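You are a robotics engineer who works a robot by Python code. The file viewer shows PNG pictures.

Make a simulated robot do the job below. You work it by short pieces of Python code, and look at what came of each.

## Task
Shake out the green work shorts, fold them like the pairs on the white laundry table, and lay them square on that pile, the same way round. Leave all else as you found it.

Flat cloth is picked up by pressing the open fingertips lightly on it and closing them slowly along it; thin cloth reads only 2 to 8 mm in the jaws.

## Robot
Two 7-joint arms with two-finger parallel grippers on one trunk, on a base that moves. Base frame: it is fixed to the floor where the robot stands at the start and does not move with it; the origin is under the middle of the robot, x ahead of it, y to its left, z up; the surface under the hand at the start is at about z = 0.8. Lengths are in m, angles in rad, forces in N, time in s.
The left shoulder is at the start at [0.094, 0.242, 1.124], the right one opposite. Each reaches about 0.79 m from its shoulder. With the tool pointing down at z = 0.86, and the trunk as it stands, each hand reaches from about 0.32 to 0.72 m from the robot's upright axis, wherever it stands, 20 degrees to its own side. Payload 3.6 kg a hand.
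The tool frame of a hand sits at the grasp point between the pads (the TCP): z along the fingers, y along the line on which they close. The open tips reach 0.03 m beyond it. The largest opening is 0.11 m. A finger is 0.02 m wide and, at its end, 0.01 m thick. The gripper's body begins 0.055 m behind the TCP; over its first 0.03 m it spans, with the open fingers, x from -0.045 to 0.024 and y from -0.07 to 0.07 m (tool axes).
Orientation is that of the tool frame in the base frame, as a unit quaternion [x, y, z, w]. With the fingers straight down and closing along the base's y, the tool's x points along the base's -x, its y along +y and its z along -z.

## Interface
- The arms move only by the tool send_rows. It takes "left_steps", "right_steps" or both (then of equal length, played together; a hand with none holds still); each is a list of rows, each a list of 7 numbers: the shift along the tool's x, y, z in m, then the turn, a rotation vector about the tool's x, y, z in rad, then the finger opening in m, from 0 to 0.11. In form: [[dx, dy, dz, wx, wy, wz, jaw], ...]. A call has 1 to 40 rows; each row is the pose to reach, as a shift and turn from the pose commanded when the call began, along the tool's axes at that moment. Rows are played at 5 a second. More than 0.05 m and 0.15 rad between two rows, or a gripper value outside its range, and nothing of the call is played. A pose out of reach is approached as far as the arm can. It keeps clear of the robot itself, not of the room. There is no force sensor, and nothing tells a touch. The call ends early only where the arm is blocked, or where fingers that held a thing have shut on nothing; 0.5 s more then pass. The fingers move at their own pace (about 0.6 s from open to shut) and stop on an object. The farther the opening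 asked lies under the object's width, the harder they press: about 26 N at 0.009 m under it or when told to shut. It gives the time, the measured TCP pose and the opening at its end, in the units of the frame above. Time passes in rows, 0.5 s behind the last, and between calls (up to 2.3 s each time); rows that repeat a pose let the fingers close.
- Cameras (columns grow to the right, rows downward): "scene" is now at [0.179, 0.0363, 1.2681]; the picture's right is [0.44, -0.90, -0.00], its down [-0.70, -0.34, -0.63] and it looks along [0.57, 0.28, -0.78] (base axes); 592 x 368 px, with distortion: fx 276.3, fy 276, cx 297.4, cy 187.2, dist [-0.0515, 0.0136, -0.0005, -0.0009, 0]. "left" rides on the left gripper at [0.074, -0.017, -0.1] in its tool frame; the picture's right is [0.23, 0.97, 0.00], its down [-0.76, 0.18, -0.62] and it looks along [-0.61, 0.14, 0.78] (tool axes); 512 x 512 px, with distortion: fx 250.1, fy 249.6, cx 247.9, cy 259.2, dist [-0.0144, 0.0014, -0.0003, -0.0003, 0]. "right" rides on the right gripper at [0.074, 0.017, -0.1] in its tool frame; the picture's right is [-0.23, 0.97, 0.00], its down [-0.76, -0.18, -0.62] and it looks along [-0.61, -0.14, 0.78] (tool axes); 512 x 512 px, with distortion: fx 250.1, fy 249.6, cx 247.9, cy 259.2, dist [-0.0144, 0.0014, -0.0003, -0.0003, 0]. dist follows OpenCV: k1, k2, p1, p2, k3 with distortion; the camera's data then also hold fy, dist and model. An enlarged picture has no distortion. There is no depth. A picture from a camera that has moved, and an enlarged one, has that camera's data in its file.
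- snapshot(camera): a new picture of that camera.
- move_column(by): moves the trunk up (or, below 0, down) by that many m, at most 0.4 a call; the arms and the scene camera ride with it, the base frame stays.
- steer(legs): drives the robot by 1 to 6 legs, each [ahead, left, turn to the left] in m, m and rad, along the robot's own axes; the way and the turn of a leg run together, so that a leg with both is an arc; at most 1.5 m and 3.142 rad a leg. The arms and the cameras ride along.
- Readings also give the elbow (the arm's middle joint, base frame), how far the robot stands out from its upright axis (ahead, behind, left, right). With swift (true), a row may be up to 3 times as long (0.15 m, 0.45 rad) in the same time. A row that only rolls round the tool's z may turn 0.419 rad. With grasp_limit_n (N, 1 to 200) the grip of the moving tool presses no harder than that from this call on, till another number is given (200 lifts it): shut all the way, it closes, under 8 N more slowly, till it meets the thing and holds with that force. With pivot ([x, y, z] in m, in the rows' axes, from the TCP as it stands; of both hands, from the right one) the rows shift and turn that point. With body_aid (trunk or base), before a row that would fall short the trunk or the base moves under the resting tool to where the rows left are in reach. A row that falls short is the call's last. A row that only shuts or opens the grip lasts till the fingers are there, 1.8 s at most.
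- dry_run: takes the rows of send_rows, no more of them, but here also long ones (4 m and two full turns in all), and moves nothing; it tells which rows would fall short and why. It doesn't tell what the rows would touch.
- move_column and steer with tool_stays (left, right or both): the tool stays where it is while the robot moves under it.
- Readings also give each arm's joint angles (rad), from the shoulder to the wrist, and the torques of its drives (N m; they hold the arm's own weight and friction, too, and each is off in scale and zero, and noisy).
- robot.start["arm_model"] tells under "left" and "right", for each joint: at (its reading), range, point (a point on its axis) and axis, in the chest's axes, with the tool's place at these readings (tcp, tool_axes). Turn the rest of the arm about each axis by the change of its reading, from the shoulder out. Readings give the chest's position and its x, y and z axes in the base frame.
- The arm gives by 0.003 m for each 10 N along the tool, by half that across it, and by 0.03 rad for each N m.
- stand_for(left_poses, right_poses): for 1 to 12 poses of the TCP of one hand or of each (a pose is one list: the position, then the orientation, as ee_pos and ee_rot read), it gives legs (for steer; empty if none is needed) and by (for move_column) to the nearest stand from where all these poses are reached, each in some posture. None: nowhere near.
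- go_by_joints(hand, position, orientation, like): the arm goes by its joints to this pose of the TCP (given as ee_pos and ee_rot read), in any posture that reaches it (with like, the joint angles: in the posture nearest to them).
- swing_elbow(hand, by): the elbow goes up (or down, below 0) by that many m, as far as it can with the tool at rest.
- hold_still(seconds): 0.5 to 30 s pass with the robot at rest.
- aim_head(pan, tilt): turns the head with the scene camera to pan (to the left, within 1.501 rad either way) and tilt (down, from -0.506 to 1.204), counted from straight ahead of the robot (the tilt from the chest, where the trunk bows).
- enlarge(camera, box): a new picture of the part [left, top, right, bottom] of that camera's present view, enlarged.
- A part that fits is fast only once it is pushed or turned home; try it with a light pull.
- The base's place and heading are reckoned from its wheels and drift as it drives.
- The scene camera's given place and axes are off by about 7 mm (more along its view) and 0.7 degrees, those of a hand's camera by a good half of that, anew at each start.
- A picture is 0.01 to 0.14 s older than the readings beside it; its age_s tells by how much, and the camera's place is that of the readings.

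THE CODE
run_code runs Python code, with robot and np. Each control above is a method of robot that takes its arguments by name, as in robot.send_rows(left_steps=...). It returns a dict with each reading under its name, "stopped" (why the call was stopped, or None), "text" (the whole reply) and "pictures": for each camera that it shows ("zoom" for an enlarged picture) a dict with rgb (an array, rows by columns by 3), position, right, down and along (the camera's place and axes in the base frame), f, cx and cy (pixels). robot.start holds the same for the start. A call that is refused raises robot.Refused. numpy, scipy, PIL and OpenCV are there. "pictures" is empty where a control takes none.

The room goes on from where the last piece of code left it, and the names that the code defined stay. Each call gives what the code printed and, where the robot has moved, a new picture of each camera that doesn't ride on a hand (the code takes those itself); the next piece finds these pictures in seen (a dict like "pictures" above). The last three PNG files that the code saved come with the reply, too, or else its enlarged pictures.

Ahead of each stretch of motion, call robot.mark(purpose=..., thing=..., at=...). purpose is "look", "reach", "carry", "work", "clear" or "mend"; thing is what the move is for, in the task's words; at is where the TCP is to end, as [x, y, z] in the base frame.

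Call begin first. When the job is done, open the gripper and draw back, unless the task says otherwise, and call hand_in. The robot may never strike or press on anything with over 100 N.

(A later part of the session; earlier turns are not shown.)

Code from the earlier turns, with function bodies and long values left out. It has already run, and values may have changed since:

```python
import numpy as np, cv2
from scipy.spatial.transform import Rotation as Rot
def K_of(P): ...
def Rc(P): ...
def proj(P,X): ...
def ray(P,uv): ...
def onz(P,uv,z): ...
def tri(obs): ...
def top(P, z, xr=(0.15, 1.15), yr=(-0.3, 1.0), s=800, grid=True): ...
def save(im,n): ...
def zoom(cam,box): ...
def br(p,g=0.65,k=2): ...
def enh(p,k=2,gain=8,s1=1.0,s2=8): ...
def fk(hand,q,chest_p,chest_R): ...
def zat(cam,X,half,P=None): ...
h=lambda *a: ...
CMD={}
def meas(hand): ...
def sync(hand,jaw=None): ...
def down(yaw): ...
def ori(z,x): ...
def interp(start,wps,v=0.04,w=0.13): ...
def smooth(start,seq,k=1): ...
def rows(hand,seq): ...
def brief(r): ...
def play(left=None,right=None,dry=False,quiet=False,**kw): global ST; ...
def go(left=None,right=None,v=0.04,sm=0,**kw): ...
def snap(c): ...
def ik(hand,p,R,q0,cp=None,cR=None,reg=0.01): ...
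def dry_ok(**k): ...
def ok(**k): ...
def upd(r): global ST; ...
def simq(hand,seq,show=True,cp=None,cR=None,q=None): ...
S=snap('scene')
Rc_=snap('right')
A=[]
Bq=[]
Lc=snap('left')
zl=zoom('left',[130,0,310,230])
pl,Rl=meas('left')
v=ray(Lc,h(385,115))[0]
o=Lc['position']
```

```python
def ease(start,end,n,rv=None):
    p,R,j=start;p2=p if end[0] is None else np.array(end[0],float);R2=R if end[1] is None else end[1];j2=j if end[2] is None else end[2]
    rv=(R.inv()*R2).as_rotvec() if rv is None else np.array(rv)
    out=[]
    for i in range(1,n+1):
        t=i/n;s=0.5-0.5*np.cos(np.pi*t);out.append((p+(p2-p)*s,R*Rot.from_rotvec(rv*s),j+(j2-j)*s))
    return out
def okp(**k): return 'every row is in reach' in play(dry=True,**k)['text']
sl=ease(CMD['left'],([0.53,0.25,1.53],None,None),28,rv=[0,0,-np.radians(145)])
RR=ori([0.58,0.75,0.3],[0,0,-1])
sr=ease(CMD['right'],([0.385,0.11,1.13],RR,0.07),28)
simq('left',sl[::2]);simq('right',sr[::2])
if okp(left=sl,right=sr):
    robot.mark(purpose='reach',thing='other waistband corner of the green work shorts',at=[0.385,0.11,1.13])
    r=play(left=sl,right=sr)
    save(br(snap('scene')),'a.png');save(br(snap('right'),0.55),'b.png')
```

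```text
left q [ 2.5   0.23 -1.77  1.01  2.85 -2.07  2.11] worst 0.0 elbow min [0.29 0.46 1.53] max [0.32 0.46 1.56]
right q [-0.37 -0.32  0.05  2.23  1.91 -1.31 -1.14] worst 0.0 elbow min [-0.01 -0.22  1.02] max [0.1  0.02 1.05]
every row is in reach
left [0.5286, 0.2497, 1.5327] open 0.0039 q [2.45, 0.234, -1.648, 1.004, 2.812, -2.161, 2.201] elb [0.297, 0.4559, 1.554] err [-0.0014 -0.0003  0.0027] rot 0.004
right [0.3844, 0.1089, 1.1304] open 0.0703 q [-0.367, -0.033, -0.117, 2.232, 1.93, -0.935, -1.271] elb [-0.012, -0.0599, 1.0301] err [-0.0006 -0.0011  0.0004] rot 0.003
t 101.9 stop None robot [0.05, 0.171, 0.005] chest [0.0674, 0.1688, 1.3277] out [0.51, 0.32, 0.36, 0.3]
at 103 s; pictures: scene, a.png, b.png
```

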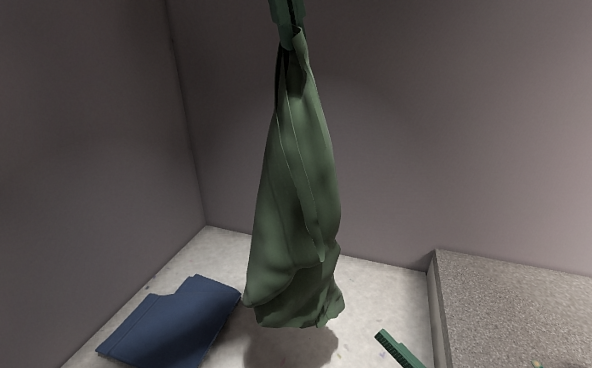

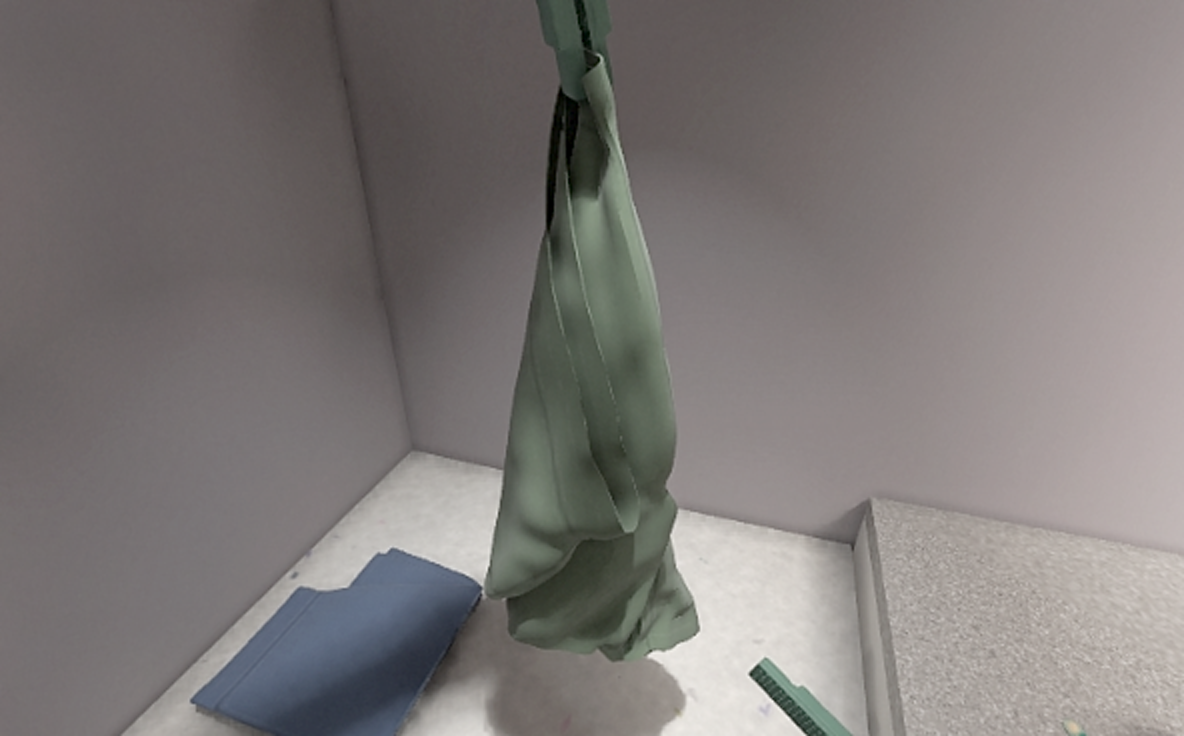

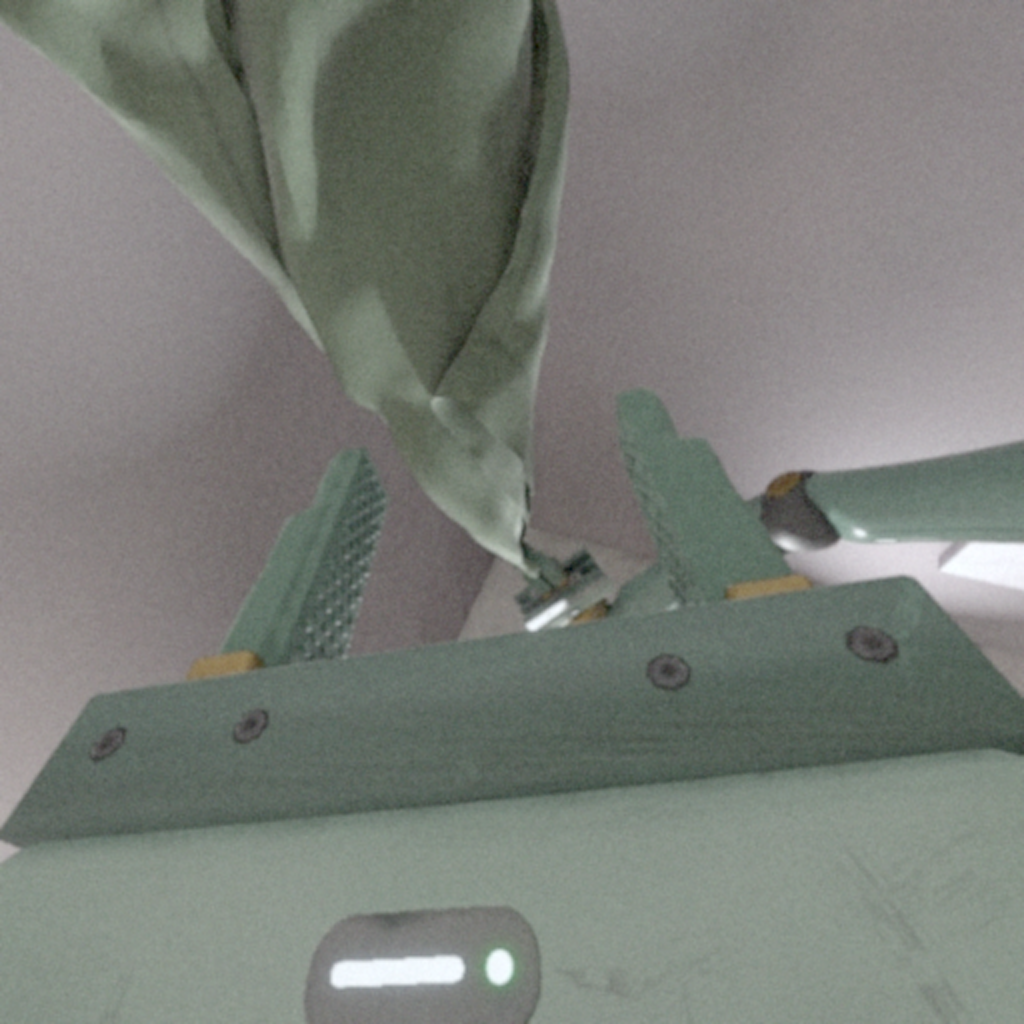

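```python
zs=zoom('scene',[250,205,380,290]);zr=zoom('right',[150,110,320,280]);zl=zoom('left',[100,0,360,260])
save(br(zs,0.5),'a.png');save(br(zr,0.5),'b.png');save(br(zl,0.5),'c.png')
```

```text
at 105 s; pictures: a.png, b.png, c.png
```

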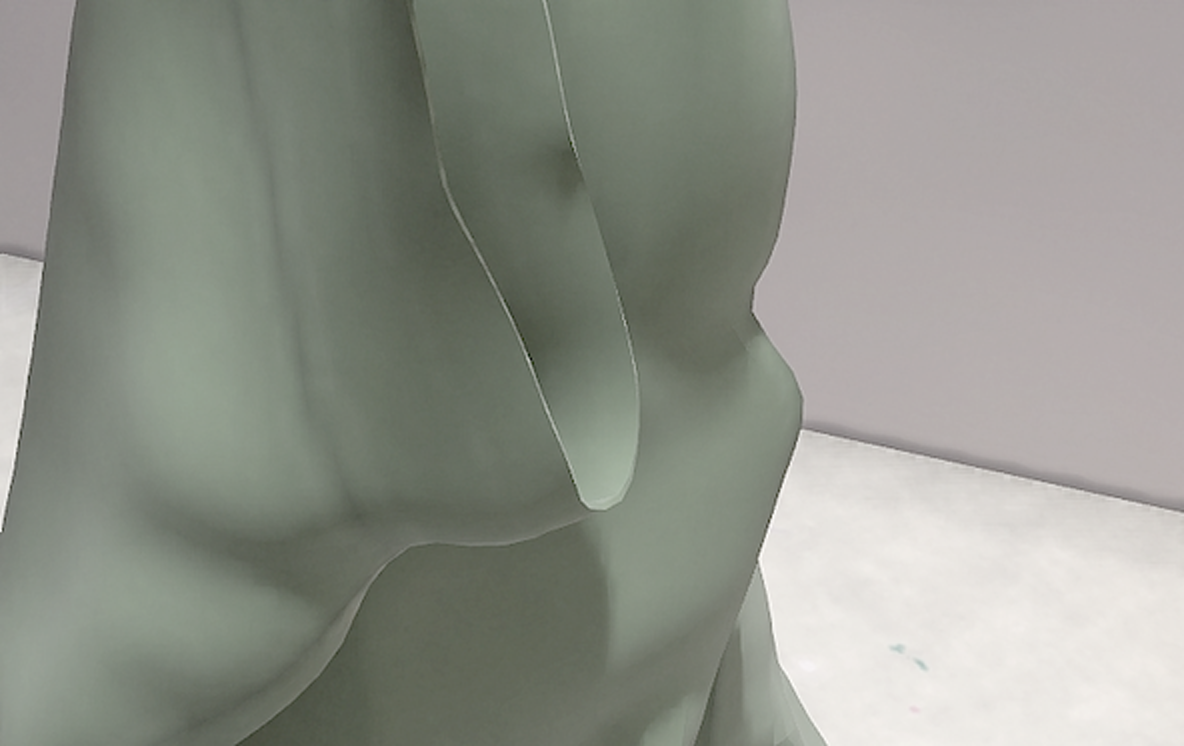

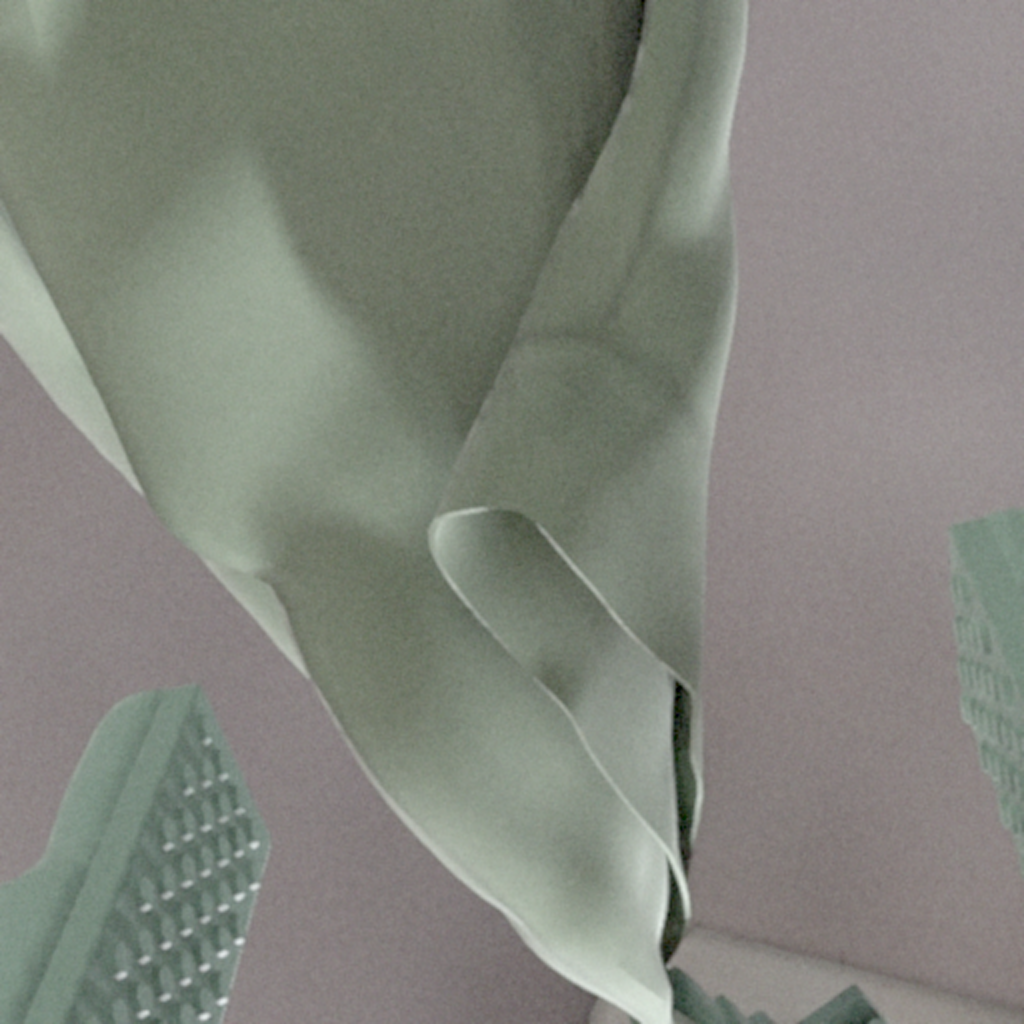

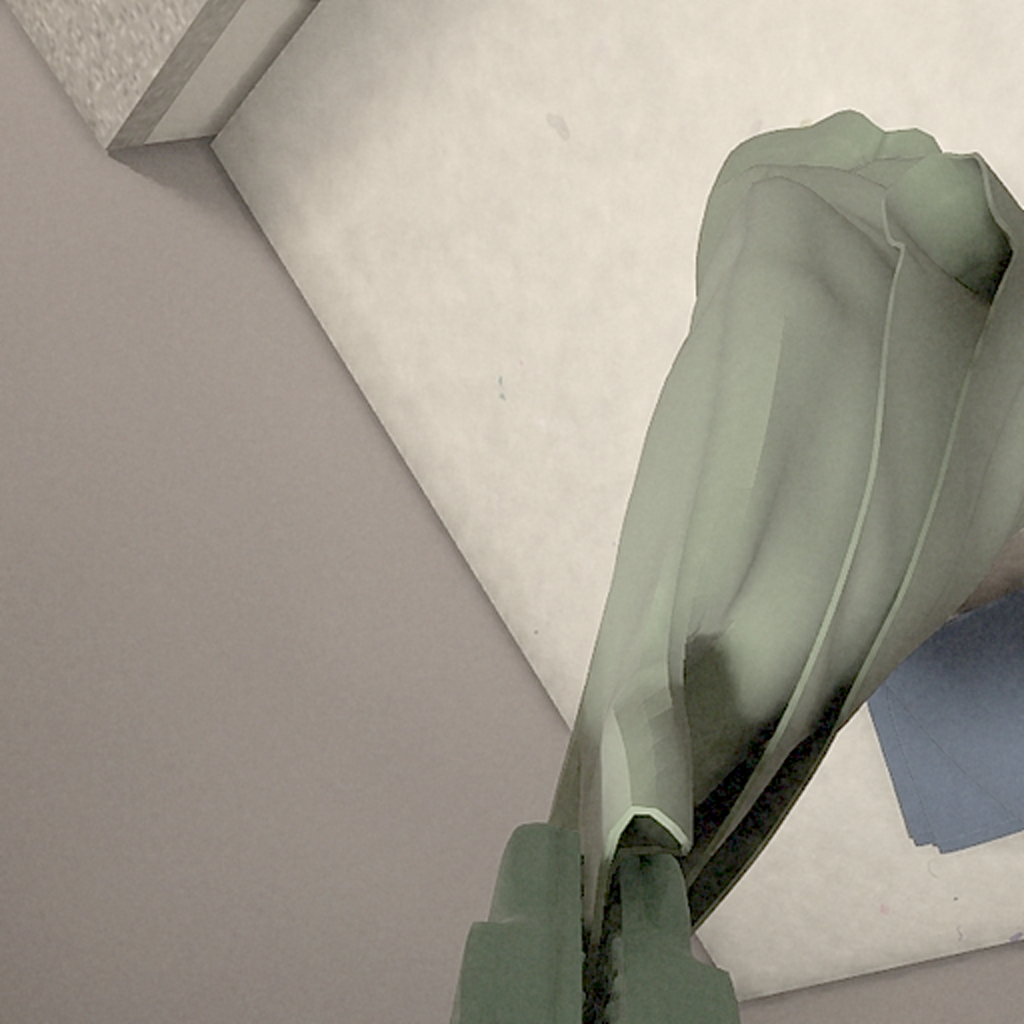

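```python
Ac=tri([(zs,h(588,507)),(zr,h(515,511))]);print(Ac)
print(tri([(zs,h(588,507)),(zr,h(515,511)),(zl,h(975,155))]))
Ac=Ac[0]
b1=tri([(zs,h(385,550)),(zr,h(608,345))]);print('band seam',b1,b1[0]-Ac)
e1=tri([(zs,h(446,190)),(zl,h(1012,250))]);print('edge near',e1,e1[0]-Ac)
e2=tri([(zs,h(636,440)),(zr,h(432,535))]);print('edge far',e2,e2[0]-Ac)
pr,Rr=meas('right');print(Rr.inv().apply(Ac-pr))
for X in (e1[0],e2[0],b1[0]): print(proj(zr,X)*2,proj(zs,X)*2,proj(zl,X)*2)
```

```text
(array([0.48669042, 0.2054109 , 1.20957611]), [array([ 1.4, -0.6]), array([ 1., -1.])])
(array([0.48428526, 0.2071114 , 1.21006238]), [array([-4.2,  2.8]), array([ 9.2, -1.5]), array([-8.3, -0.9])])
band seam (array([0.48413836, 0.23954236, 1.19771701]), [array([ 4.3, -2.7]), array([ 3.7, -3.3])]) [-0.00255206  0.03413146 -0.0118591 ]
edge near (array([0.47696447, 0.23123551, 1.28131634]), [array([-6.1, -0.5]), array([-2.2, -3.2])]) [-0.00972595  0.02582461  0.07174024]
edge far (array([0.5013888 , 0.197833  , 1.21282833]), [array([ 3.2, -1.3]), array([ 2.2, -2.4])]) [ 0.01469838 -0.0075779   0.00325222]
[-0.03340261 -0.02203823  0.15634936]
[[697.99023839 681.81578078]] [[433.20288597 188.47353811]] [[1007.01418772  243.07247574]]
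[[435.82682398 529.75416786]] [[641.8716995  436.88292063]] [[889.63255259 174.11841259]]
[[614.86850809 337.90098428]] [[393.19549731 544.14807095]] [[1013.92053011  248.82297706]]
at 105 s; pictures: none, as the robot has not moved
```

```python
zt=np.array([0.18,0.97,-0.15]);zt/=np.linalg.norm(zt);RR2=ori(zt,[0.1,-0.2,-1])
Gr=np.array([0.493,0.217,1.233])
sr=ease(CMD['right'],(Gr-0.085*zt,RR2,0.056),8)
robot.mark(purpose='reach',thing='other waistband corner of the green work shorts',at=Gr.tolist())
if okp(right=sr+interp(sr[-1],[(Gr,None,None)])):
    r=play(right=sr)
    zs=zoom('scene',[250,205,380,290]);zr=zoom('right',[160,110,340,290]);zl=zoom('left',[200,0,400,200])
    save(br(zs,0.5),'a.png');save(br(zr,0.5),'b.png');save(br(zl,0.5),'c.png')
```

```text
every row is in reach
left [0.5289, 0.2496, 1.5325] open 0.0039 q [2.449, 0.234, -1.648, 1.004, 2.812, -2.161, 2.201] elb [0.297, 0.4559, 1.554] err [-0.0011 -0.0004  0.0025] rot 0.003
right [0.4766, 0.1334, 1.2468] open 0.0561 q [0.585, 0.393, -0.358, 2.065, 1.878, -1.295, -0.309] elb [0.261, -0.1819, 1.09] err [-0.0011 -0.001   0.001 ] rot 0.01
t 107.9 stop None robot [0.05, 0.171, 0.005] chest [0.0677, 0.1688, 1.3279] out [0.51, 0.32, 0.36, 0.42]
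at 108 s; pictures: scene, a.png, b.png, c.png
```

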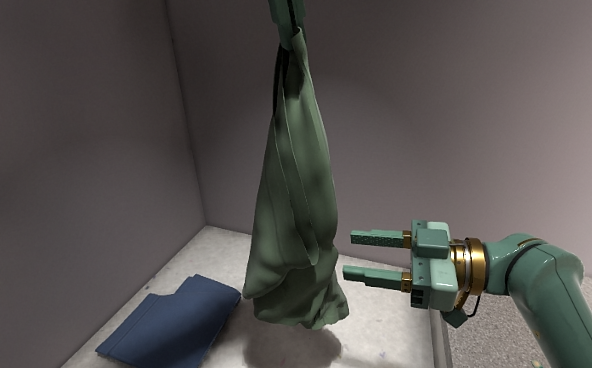

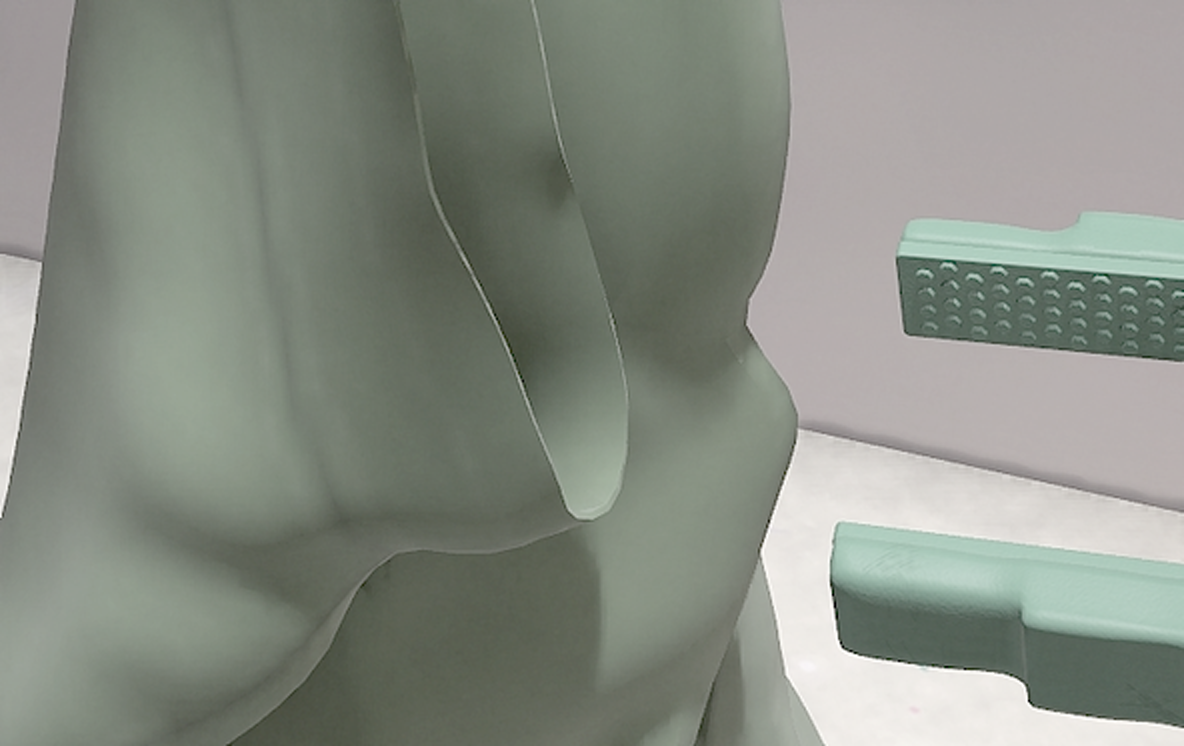

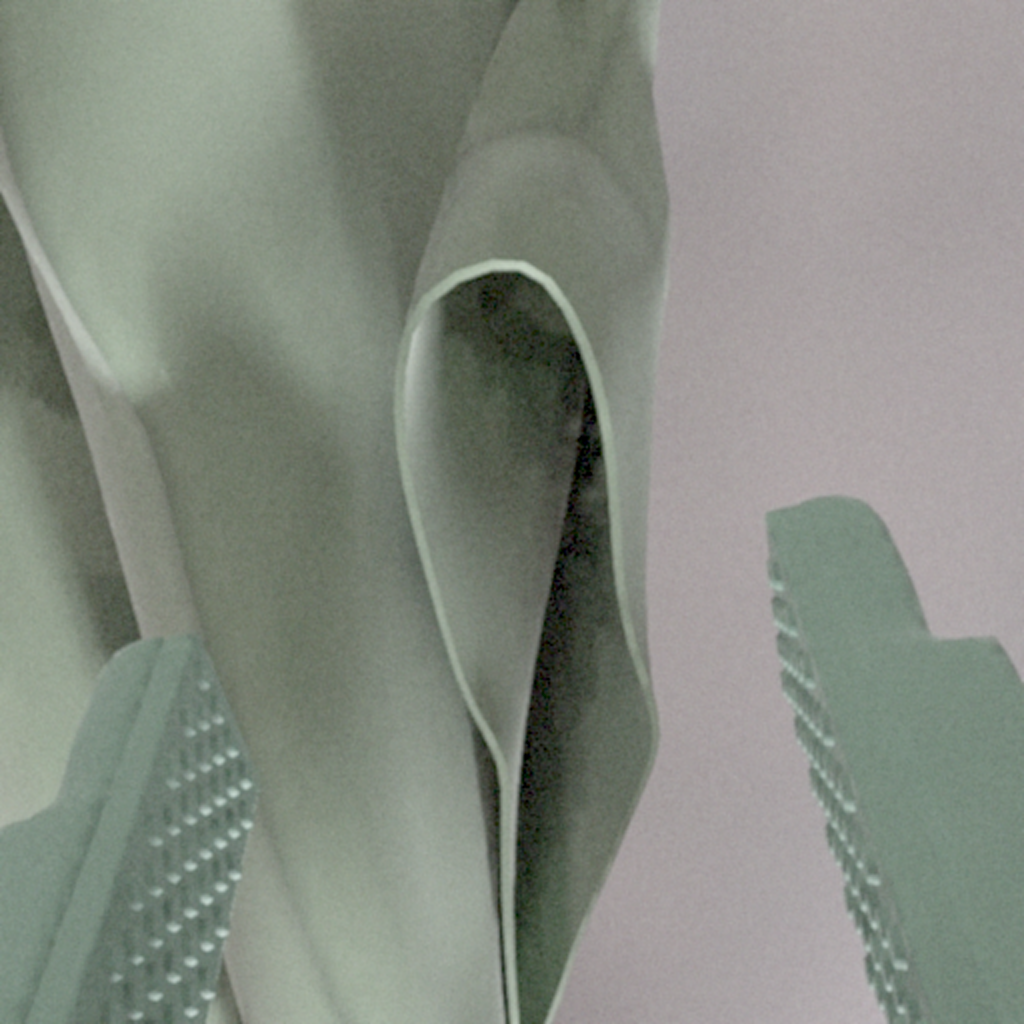

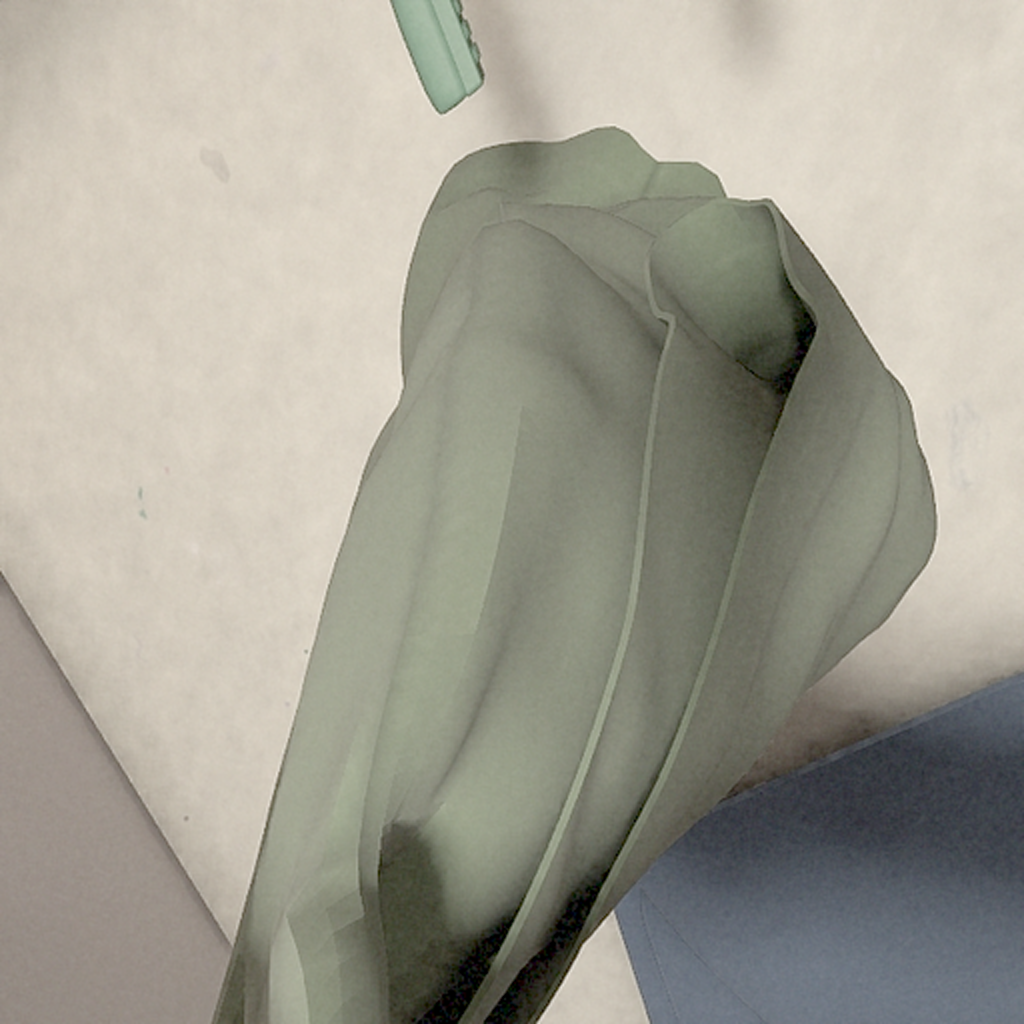

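```python
Ac=tri([(zs,h(578,517)),(zr,h(520,263))]);print(Ac);Ac=Ac[0]
pr,Rr=meas('right');print(Rr.inv().apply(Ac-pr))
print(tri([(zs,h(626,400)),(zr,h(400,390))]))
for n_,uv in dict(ridge=(520,220),legmid=(620,290),legin=(780,390),far=(650,260),near=(790,270),fingertip=(484,82)).items():
    print(n_,[ (onz(zl,h(*uv),z)[0]).round(3) for z in (1.21,1.24)],Rr.inv().apply(onz(zl,h(*uv),1.23)[0]-pr).round(3))
d=np.linalg.norm(Ac-zr['position'])
for uv in [(400,400),(605,420),(430,560),(620,580)]:
    print(uv,Rr.inv().apply(zr['position']+ray(zr,h(*uv))[0]*(d+0.012)-pr).round(3))
```

```text
(array([0.48493776, 0.206993  , 1.21015559]), [array([ 1.1, -3.5]), array([ 3.3, -4.1])])
[0.02474783 0.00863603 0.07836597]
(array([0.50035241, 0.20057939, 1.22321306]), [array([ 1.1, -2.4]), array([ 2.2, -2.9])])
ridge [array([0.523, 0.177, 1.21 ]), array([0.517, 0.179, 1.24 ])] [ 0.014 -0.032  0.054]
legmid [array([0.512, 0.204, 1.21 ]), array([0.507, 0.204, 1.24 ])] [ 0.008 -0.018  0.077]
legin [array([0.494, 0.247, 1.21 ]), array([0.49 , 0.244, 1.24 ])] [-0.     0.006  0.114]
far [array([0.504, 0.204, 1.21 ]), array([0.5  , 0.204, 1.24 ])] [ 0.008 -0.01   0.076]
near [array([0.481, 0.227, 1.21 ]), array([0.478, 0.226, 1.24 ])] [0.001 0.015 0.093]
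fingertip [array([0.516, 0.151, 1.21 ]), array([0.51 , 0.155, 1.24 ])] [ 0.017 -0.029  0.028]
(400, 400) [ 0.009 -0.012  0.084]
(605, 420) [0.    0.014 0.083]
(430, 560) [-0.011 -0.013  0.076]
(620, 580) [-0.019  0.012  0.074]
at 108 s; pictures: none, as the robot has not moved
```

```python
Rg=Rr*Rot.from_rotvec([-np.radians(12),0,0]);print(Rr.inv().apply(Rg.apply([0,0,1])))
Gr=pr+Rg.apply([0.0,-0.011,0.084])
w=[(pr+Rg.apply([0.0,-0.011,0.015]),Rg,0.046,3),(Gr,None,None,6)]
robot.mark(purpose='reach',thing='other waistband corner of the green work shorts',at=Gr.tolist())
r=go(right=w)
zs=zoom('scene',[250,205,380,290]);zr=zoom('right',[160,110,340,290]);zl=zoom('left',[200,0,400,200])
save(br(zs,0.5),'a.png');save(br(zr,0.5),'b.png');save(br(zl,0.5),'c.png')
```

```text
[-2.12399259e-16  2.07911691e-01  9.78147601e-01]
left [0.5289, 0.2495, 1.5326] open 0.0039 q [2.449, 0.234, -1.648, 1.004, 2.812, -2.161, 2.201] elb [0.297, 0.4559, 1.554] err [-0.0011 -0.0005  0.0026] rot 0.003
right [0.4839, 0.2164, 1.2355] open 0.0461 q [0.733, 0.202, -0.522, 1.803, 1.962, -1.374, -0.415] elb [0.3029, -0.1199, 1.1038] err [-0.0013 -0.0003  0.0017] rot 0.009
t 110.5 stop None robot [0.05, 0.171, 0.005] chest [0.0676, 0.1687, 1.328] out [0.51, 0.32, 0.36, 0.36]
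at 111 s; pictures: scene, a.png, b.png, c.png
```

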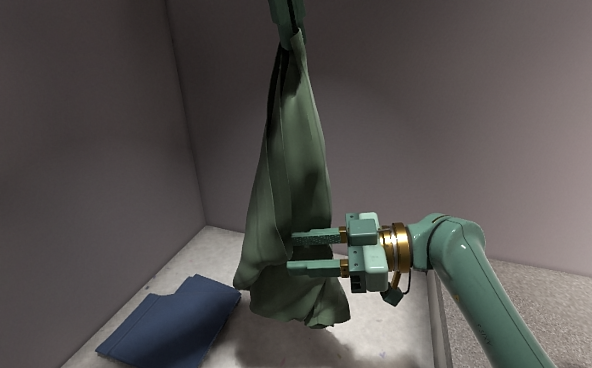

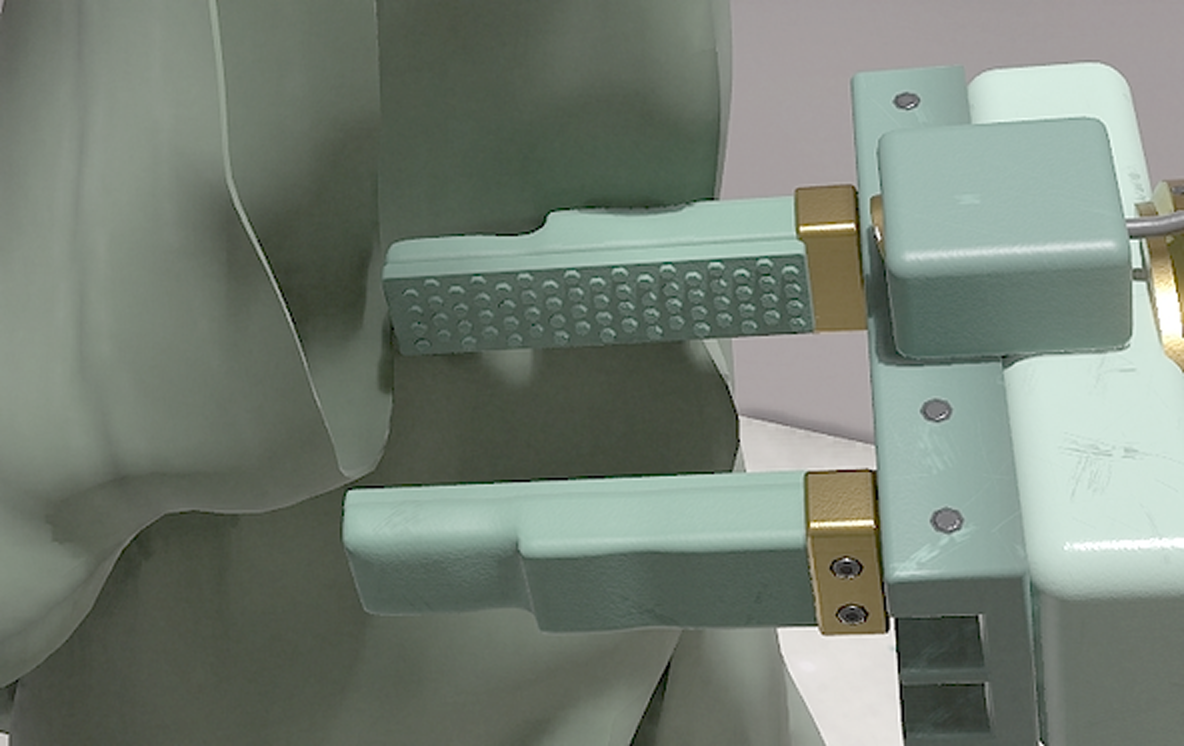

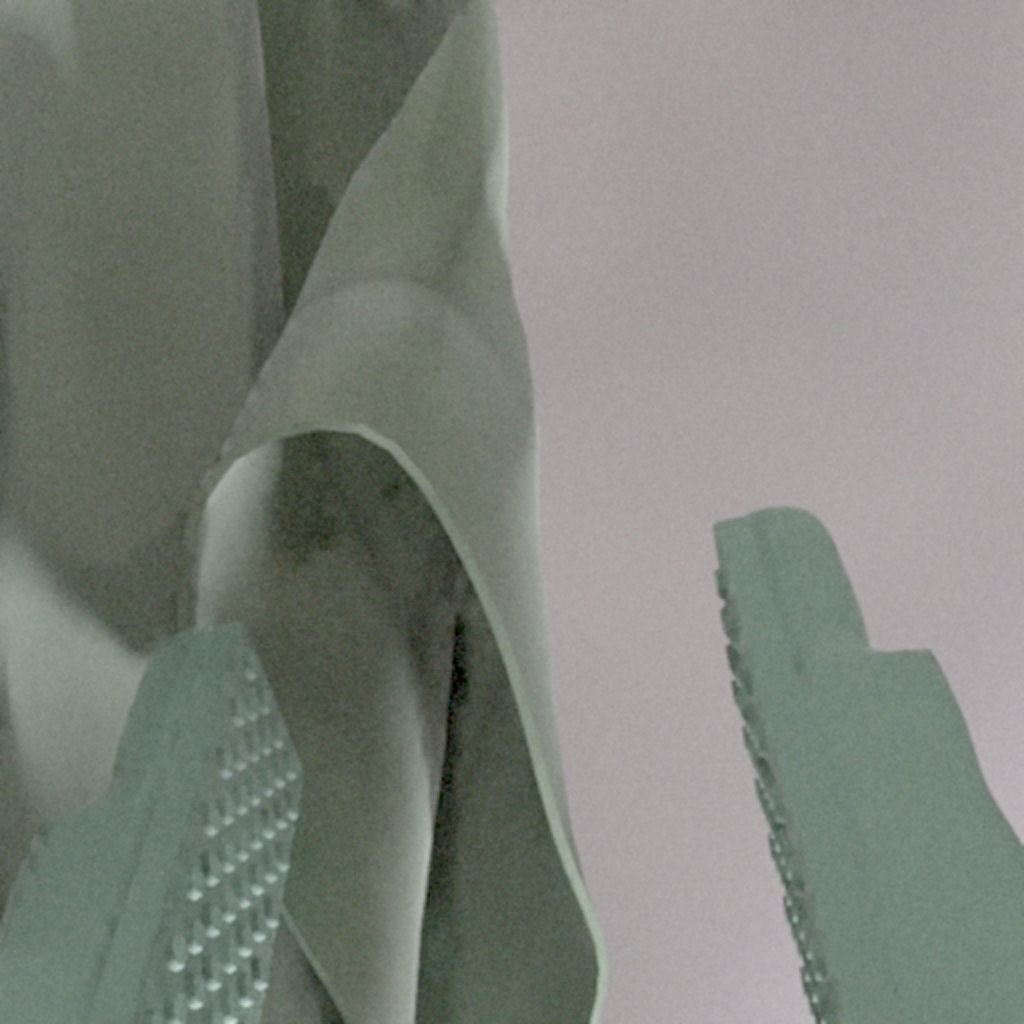

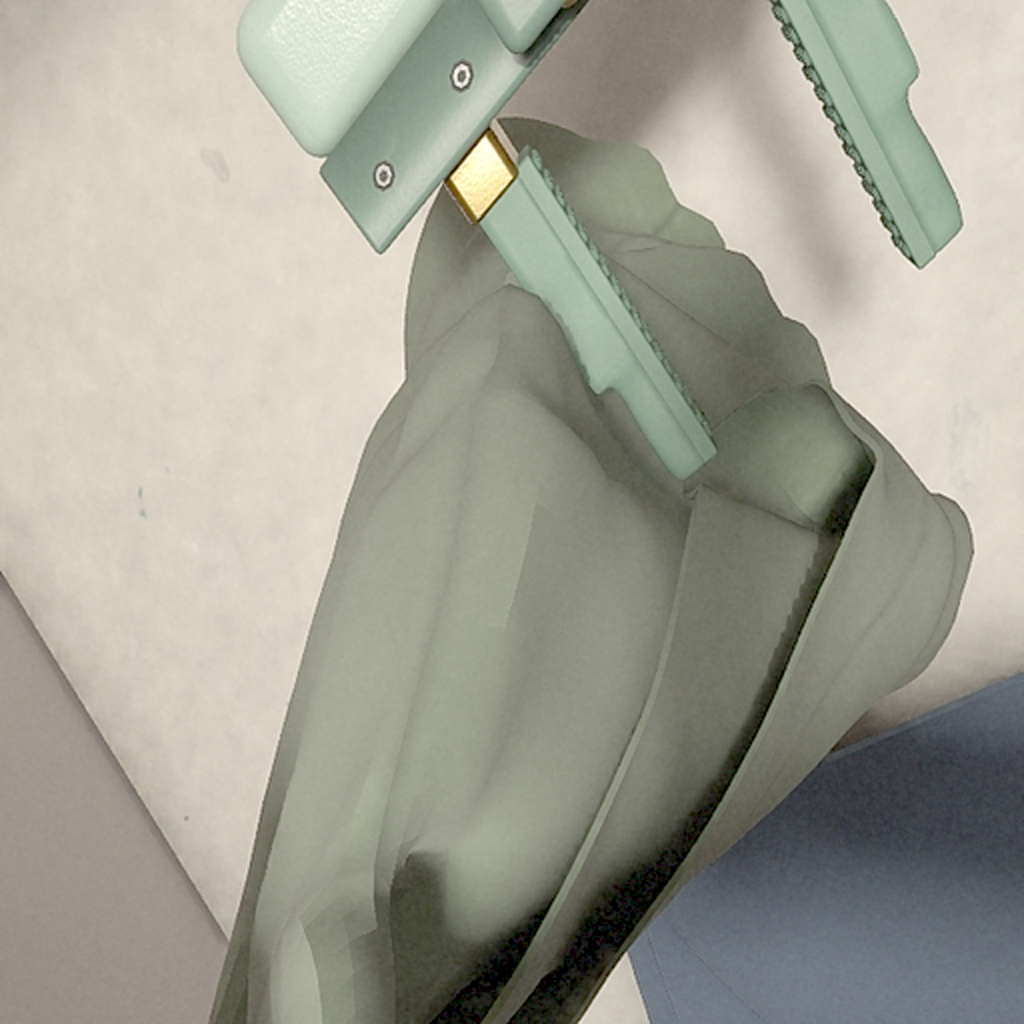

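```python
p0=CMD['right'][0].copy()
w=[(p0+Rg.apply([0.042,-0.002,-0.003]),None,0.05,6)]
robot.mark(purpose='mend',thing='other waistband corner of the green work shorts',at=w[0][0].tolist())
r=go(right=w)
def three():
    global zs,zr,zl
    zs=zoom('scene',[250,205,380,290]);zr=zoom('right',[160,130,340,310]);zl=zoom('left',[200,0,400,200])
    save(br(zs,0.5),'a.png');save(br(zr,0.5),'b.png');save(br(zl,0.5),'c.png')
three()
```

```text
left [0.529, 0.2497, 1.5325] open 0.0039 q [2.449, 0.234, -1.648, 1.004, 2.812, -2.161, 2.201] elb [0.297, 0.4559, 1.554] err [-0.001  -0.0003  0.0025] rot 0.003
right [0.491, 0.2066, 1.1946] open 0.0491 q [0.658, 0.213, -0.508, 1.745, 1.993, -1.382, -0.548] elb [0.2851, -0.1239, 1.0889] err [-0.0009 -0.0003  0.0012] rot 0.009
t 112.3 stop None robot [0.05, 0.171, 0.005] chest [0.0677, 0.1688, 1.3279] out [0.51, 0.32, 0.36, 0.36]
at 113 s; pictures: scene, a.png, b.png, c.png
```

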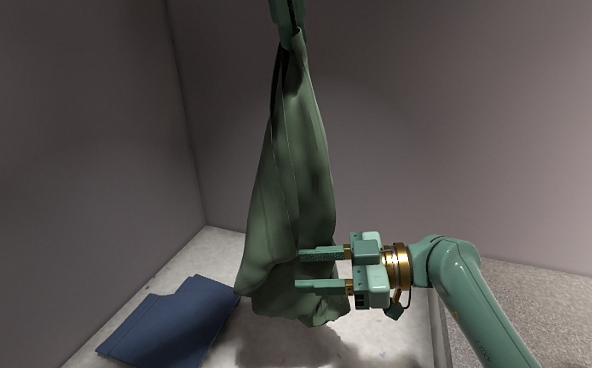

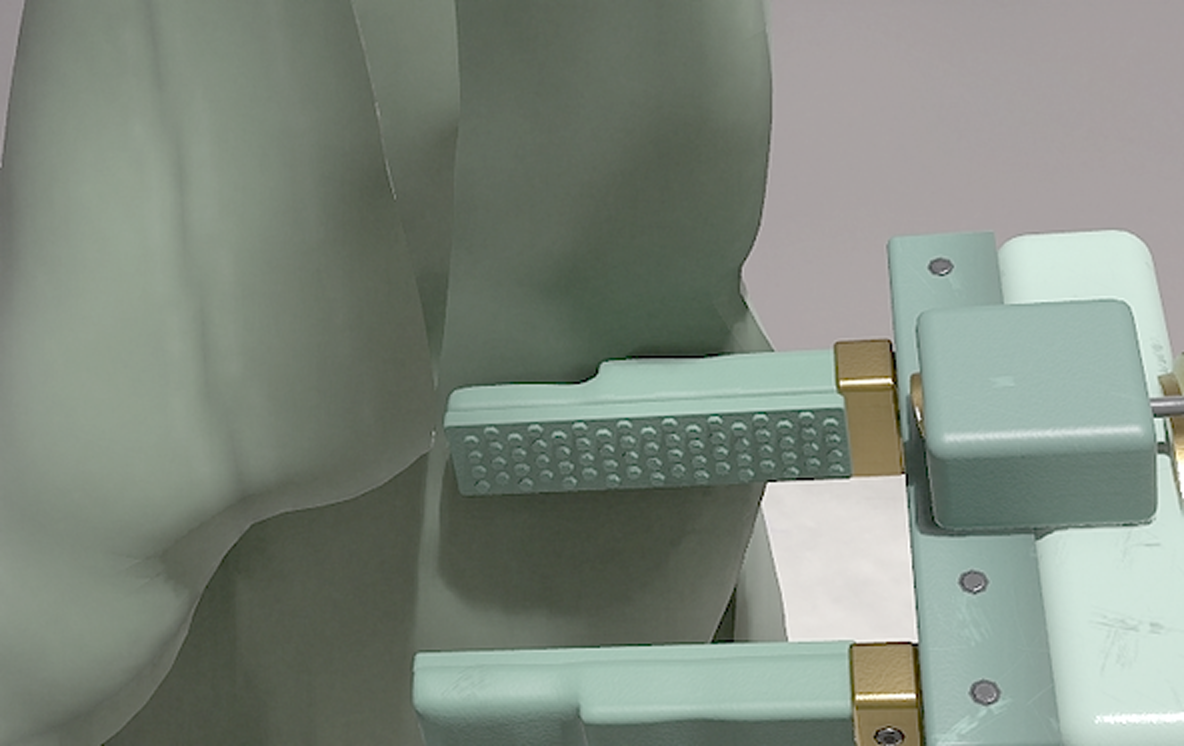

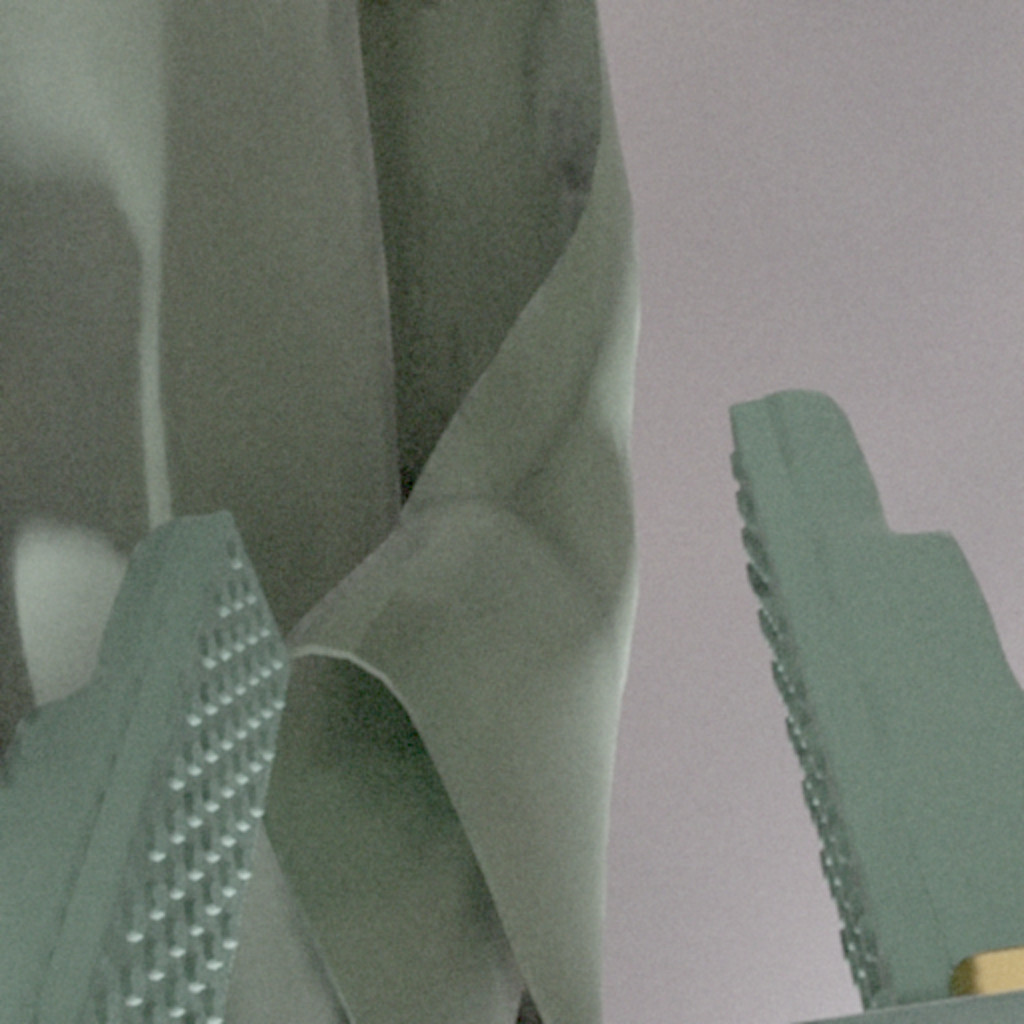

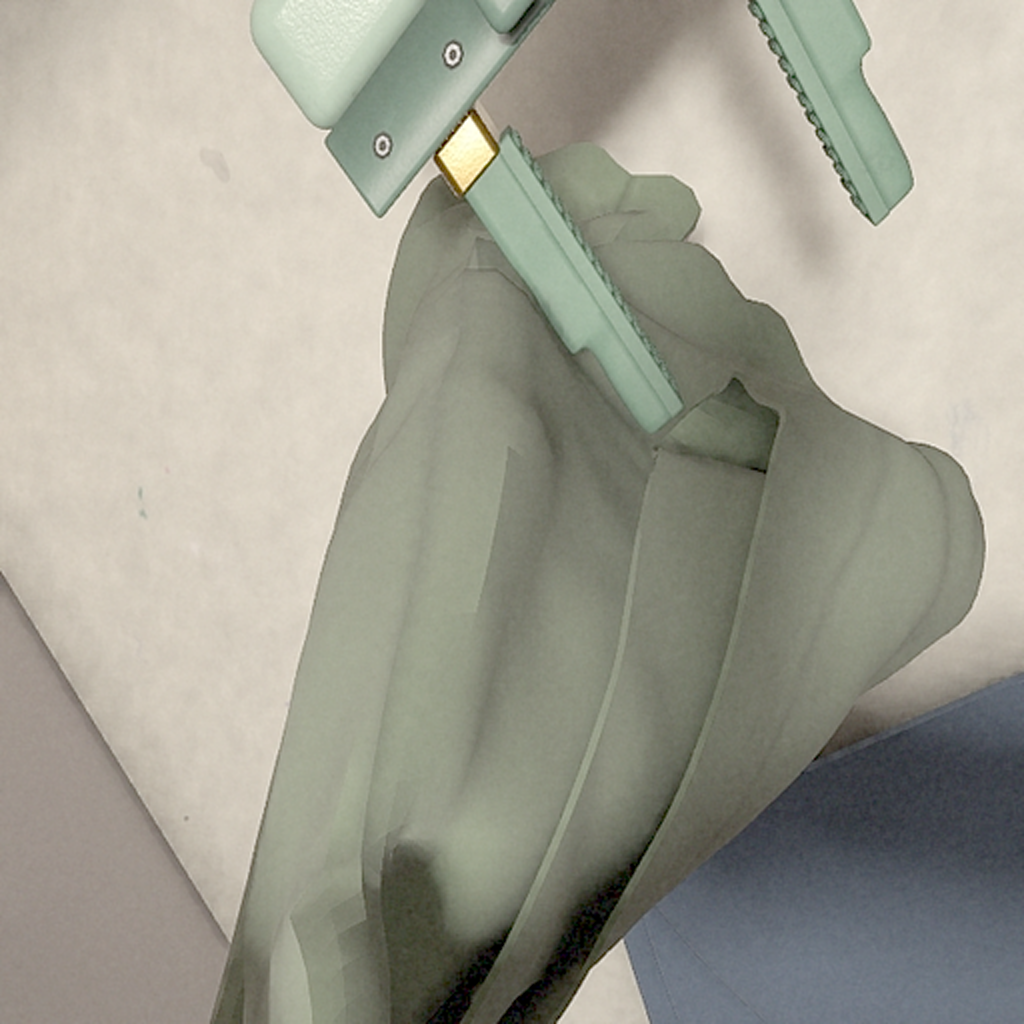

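```python
p0=CMD['right'][0].copy()
w=[(p0+Rg.apply([0.016,0.0,-0.003]),None,0.05,3),(p0+Rg.apply([0.018,0.002,0.028]),None,0.05,4)]
robot.mark(purpose='mend',thing='other waistband corner of the green work shorts',at=w[-1][0].tolist())
r=go(right=w)
def three(dx=0):
    global zs,zr,zl
    zs=zoom('scene',[230+dx,215,360+dx,300]);zr=zoom('right',[150,150,350,350]);zl=zoom('left',[220,0,440,220])
    save(br(zs,0.5),'a.png');save(br(zr,0.5),'b.png');save(br(zl,0.5),'c.png')
three()
```

```text
left [0.5289, 0.2497, 1.5325] open 0.0039 q [2.449, 0.234, -1.648, 1.004, 2.812, -2.161, 2.201] elb [0.297, 0.4559, 1.554] err [-0.0011 -0.0003  0.0025] rot 0.003
right [0.4897, 0.2317, 1.1722] open 0.0491 q [0.632, 0.155, -0.541, 1.695, 1.932, -1.347, -0.609] elb [0.2799, -0.1049, 1.081] err [-0.0014  0.0003  0.0014] rot 0.009
t 114.5 stop None robot [0.05, 0.171, 0.005] chest [0.0677, 0.1689, 1.3279] out [0.51, 0.32, 0.36, 0.34]
at 115 s; pictures: scene, a.png, b.png, c.png
```

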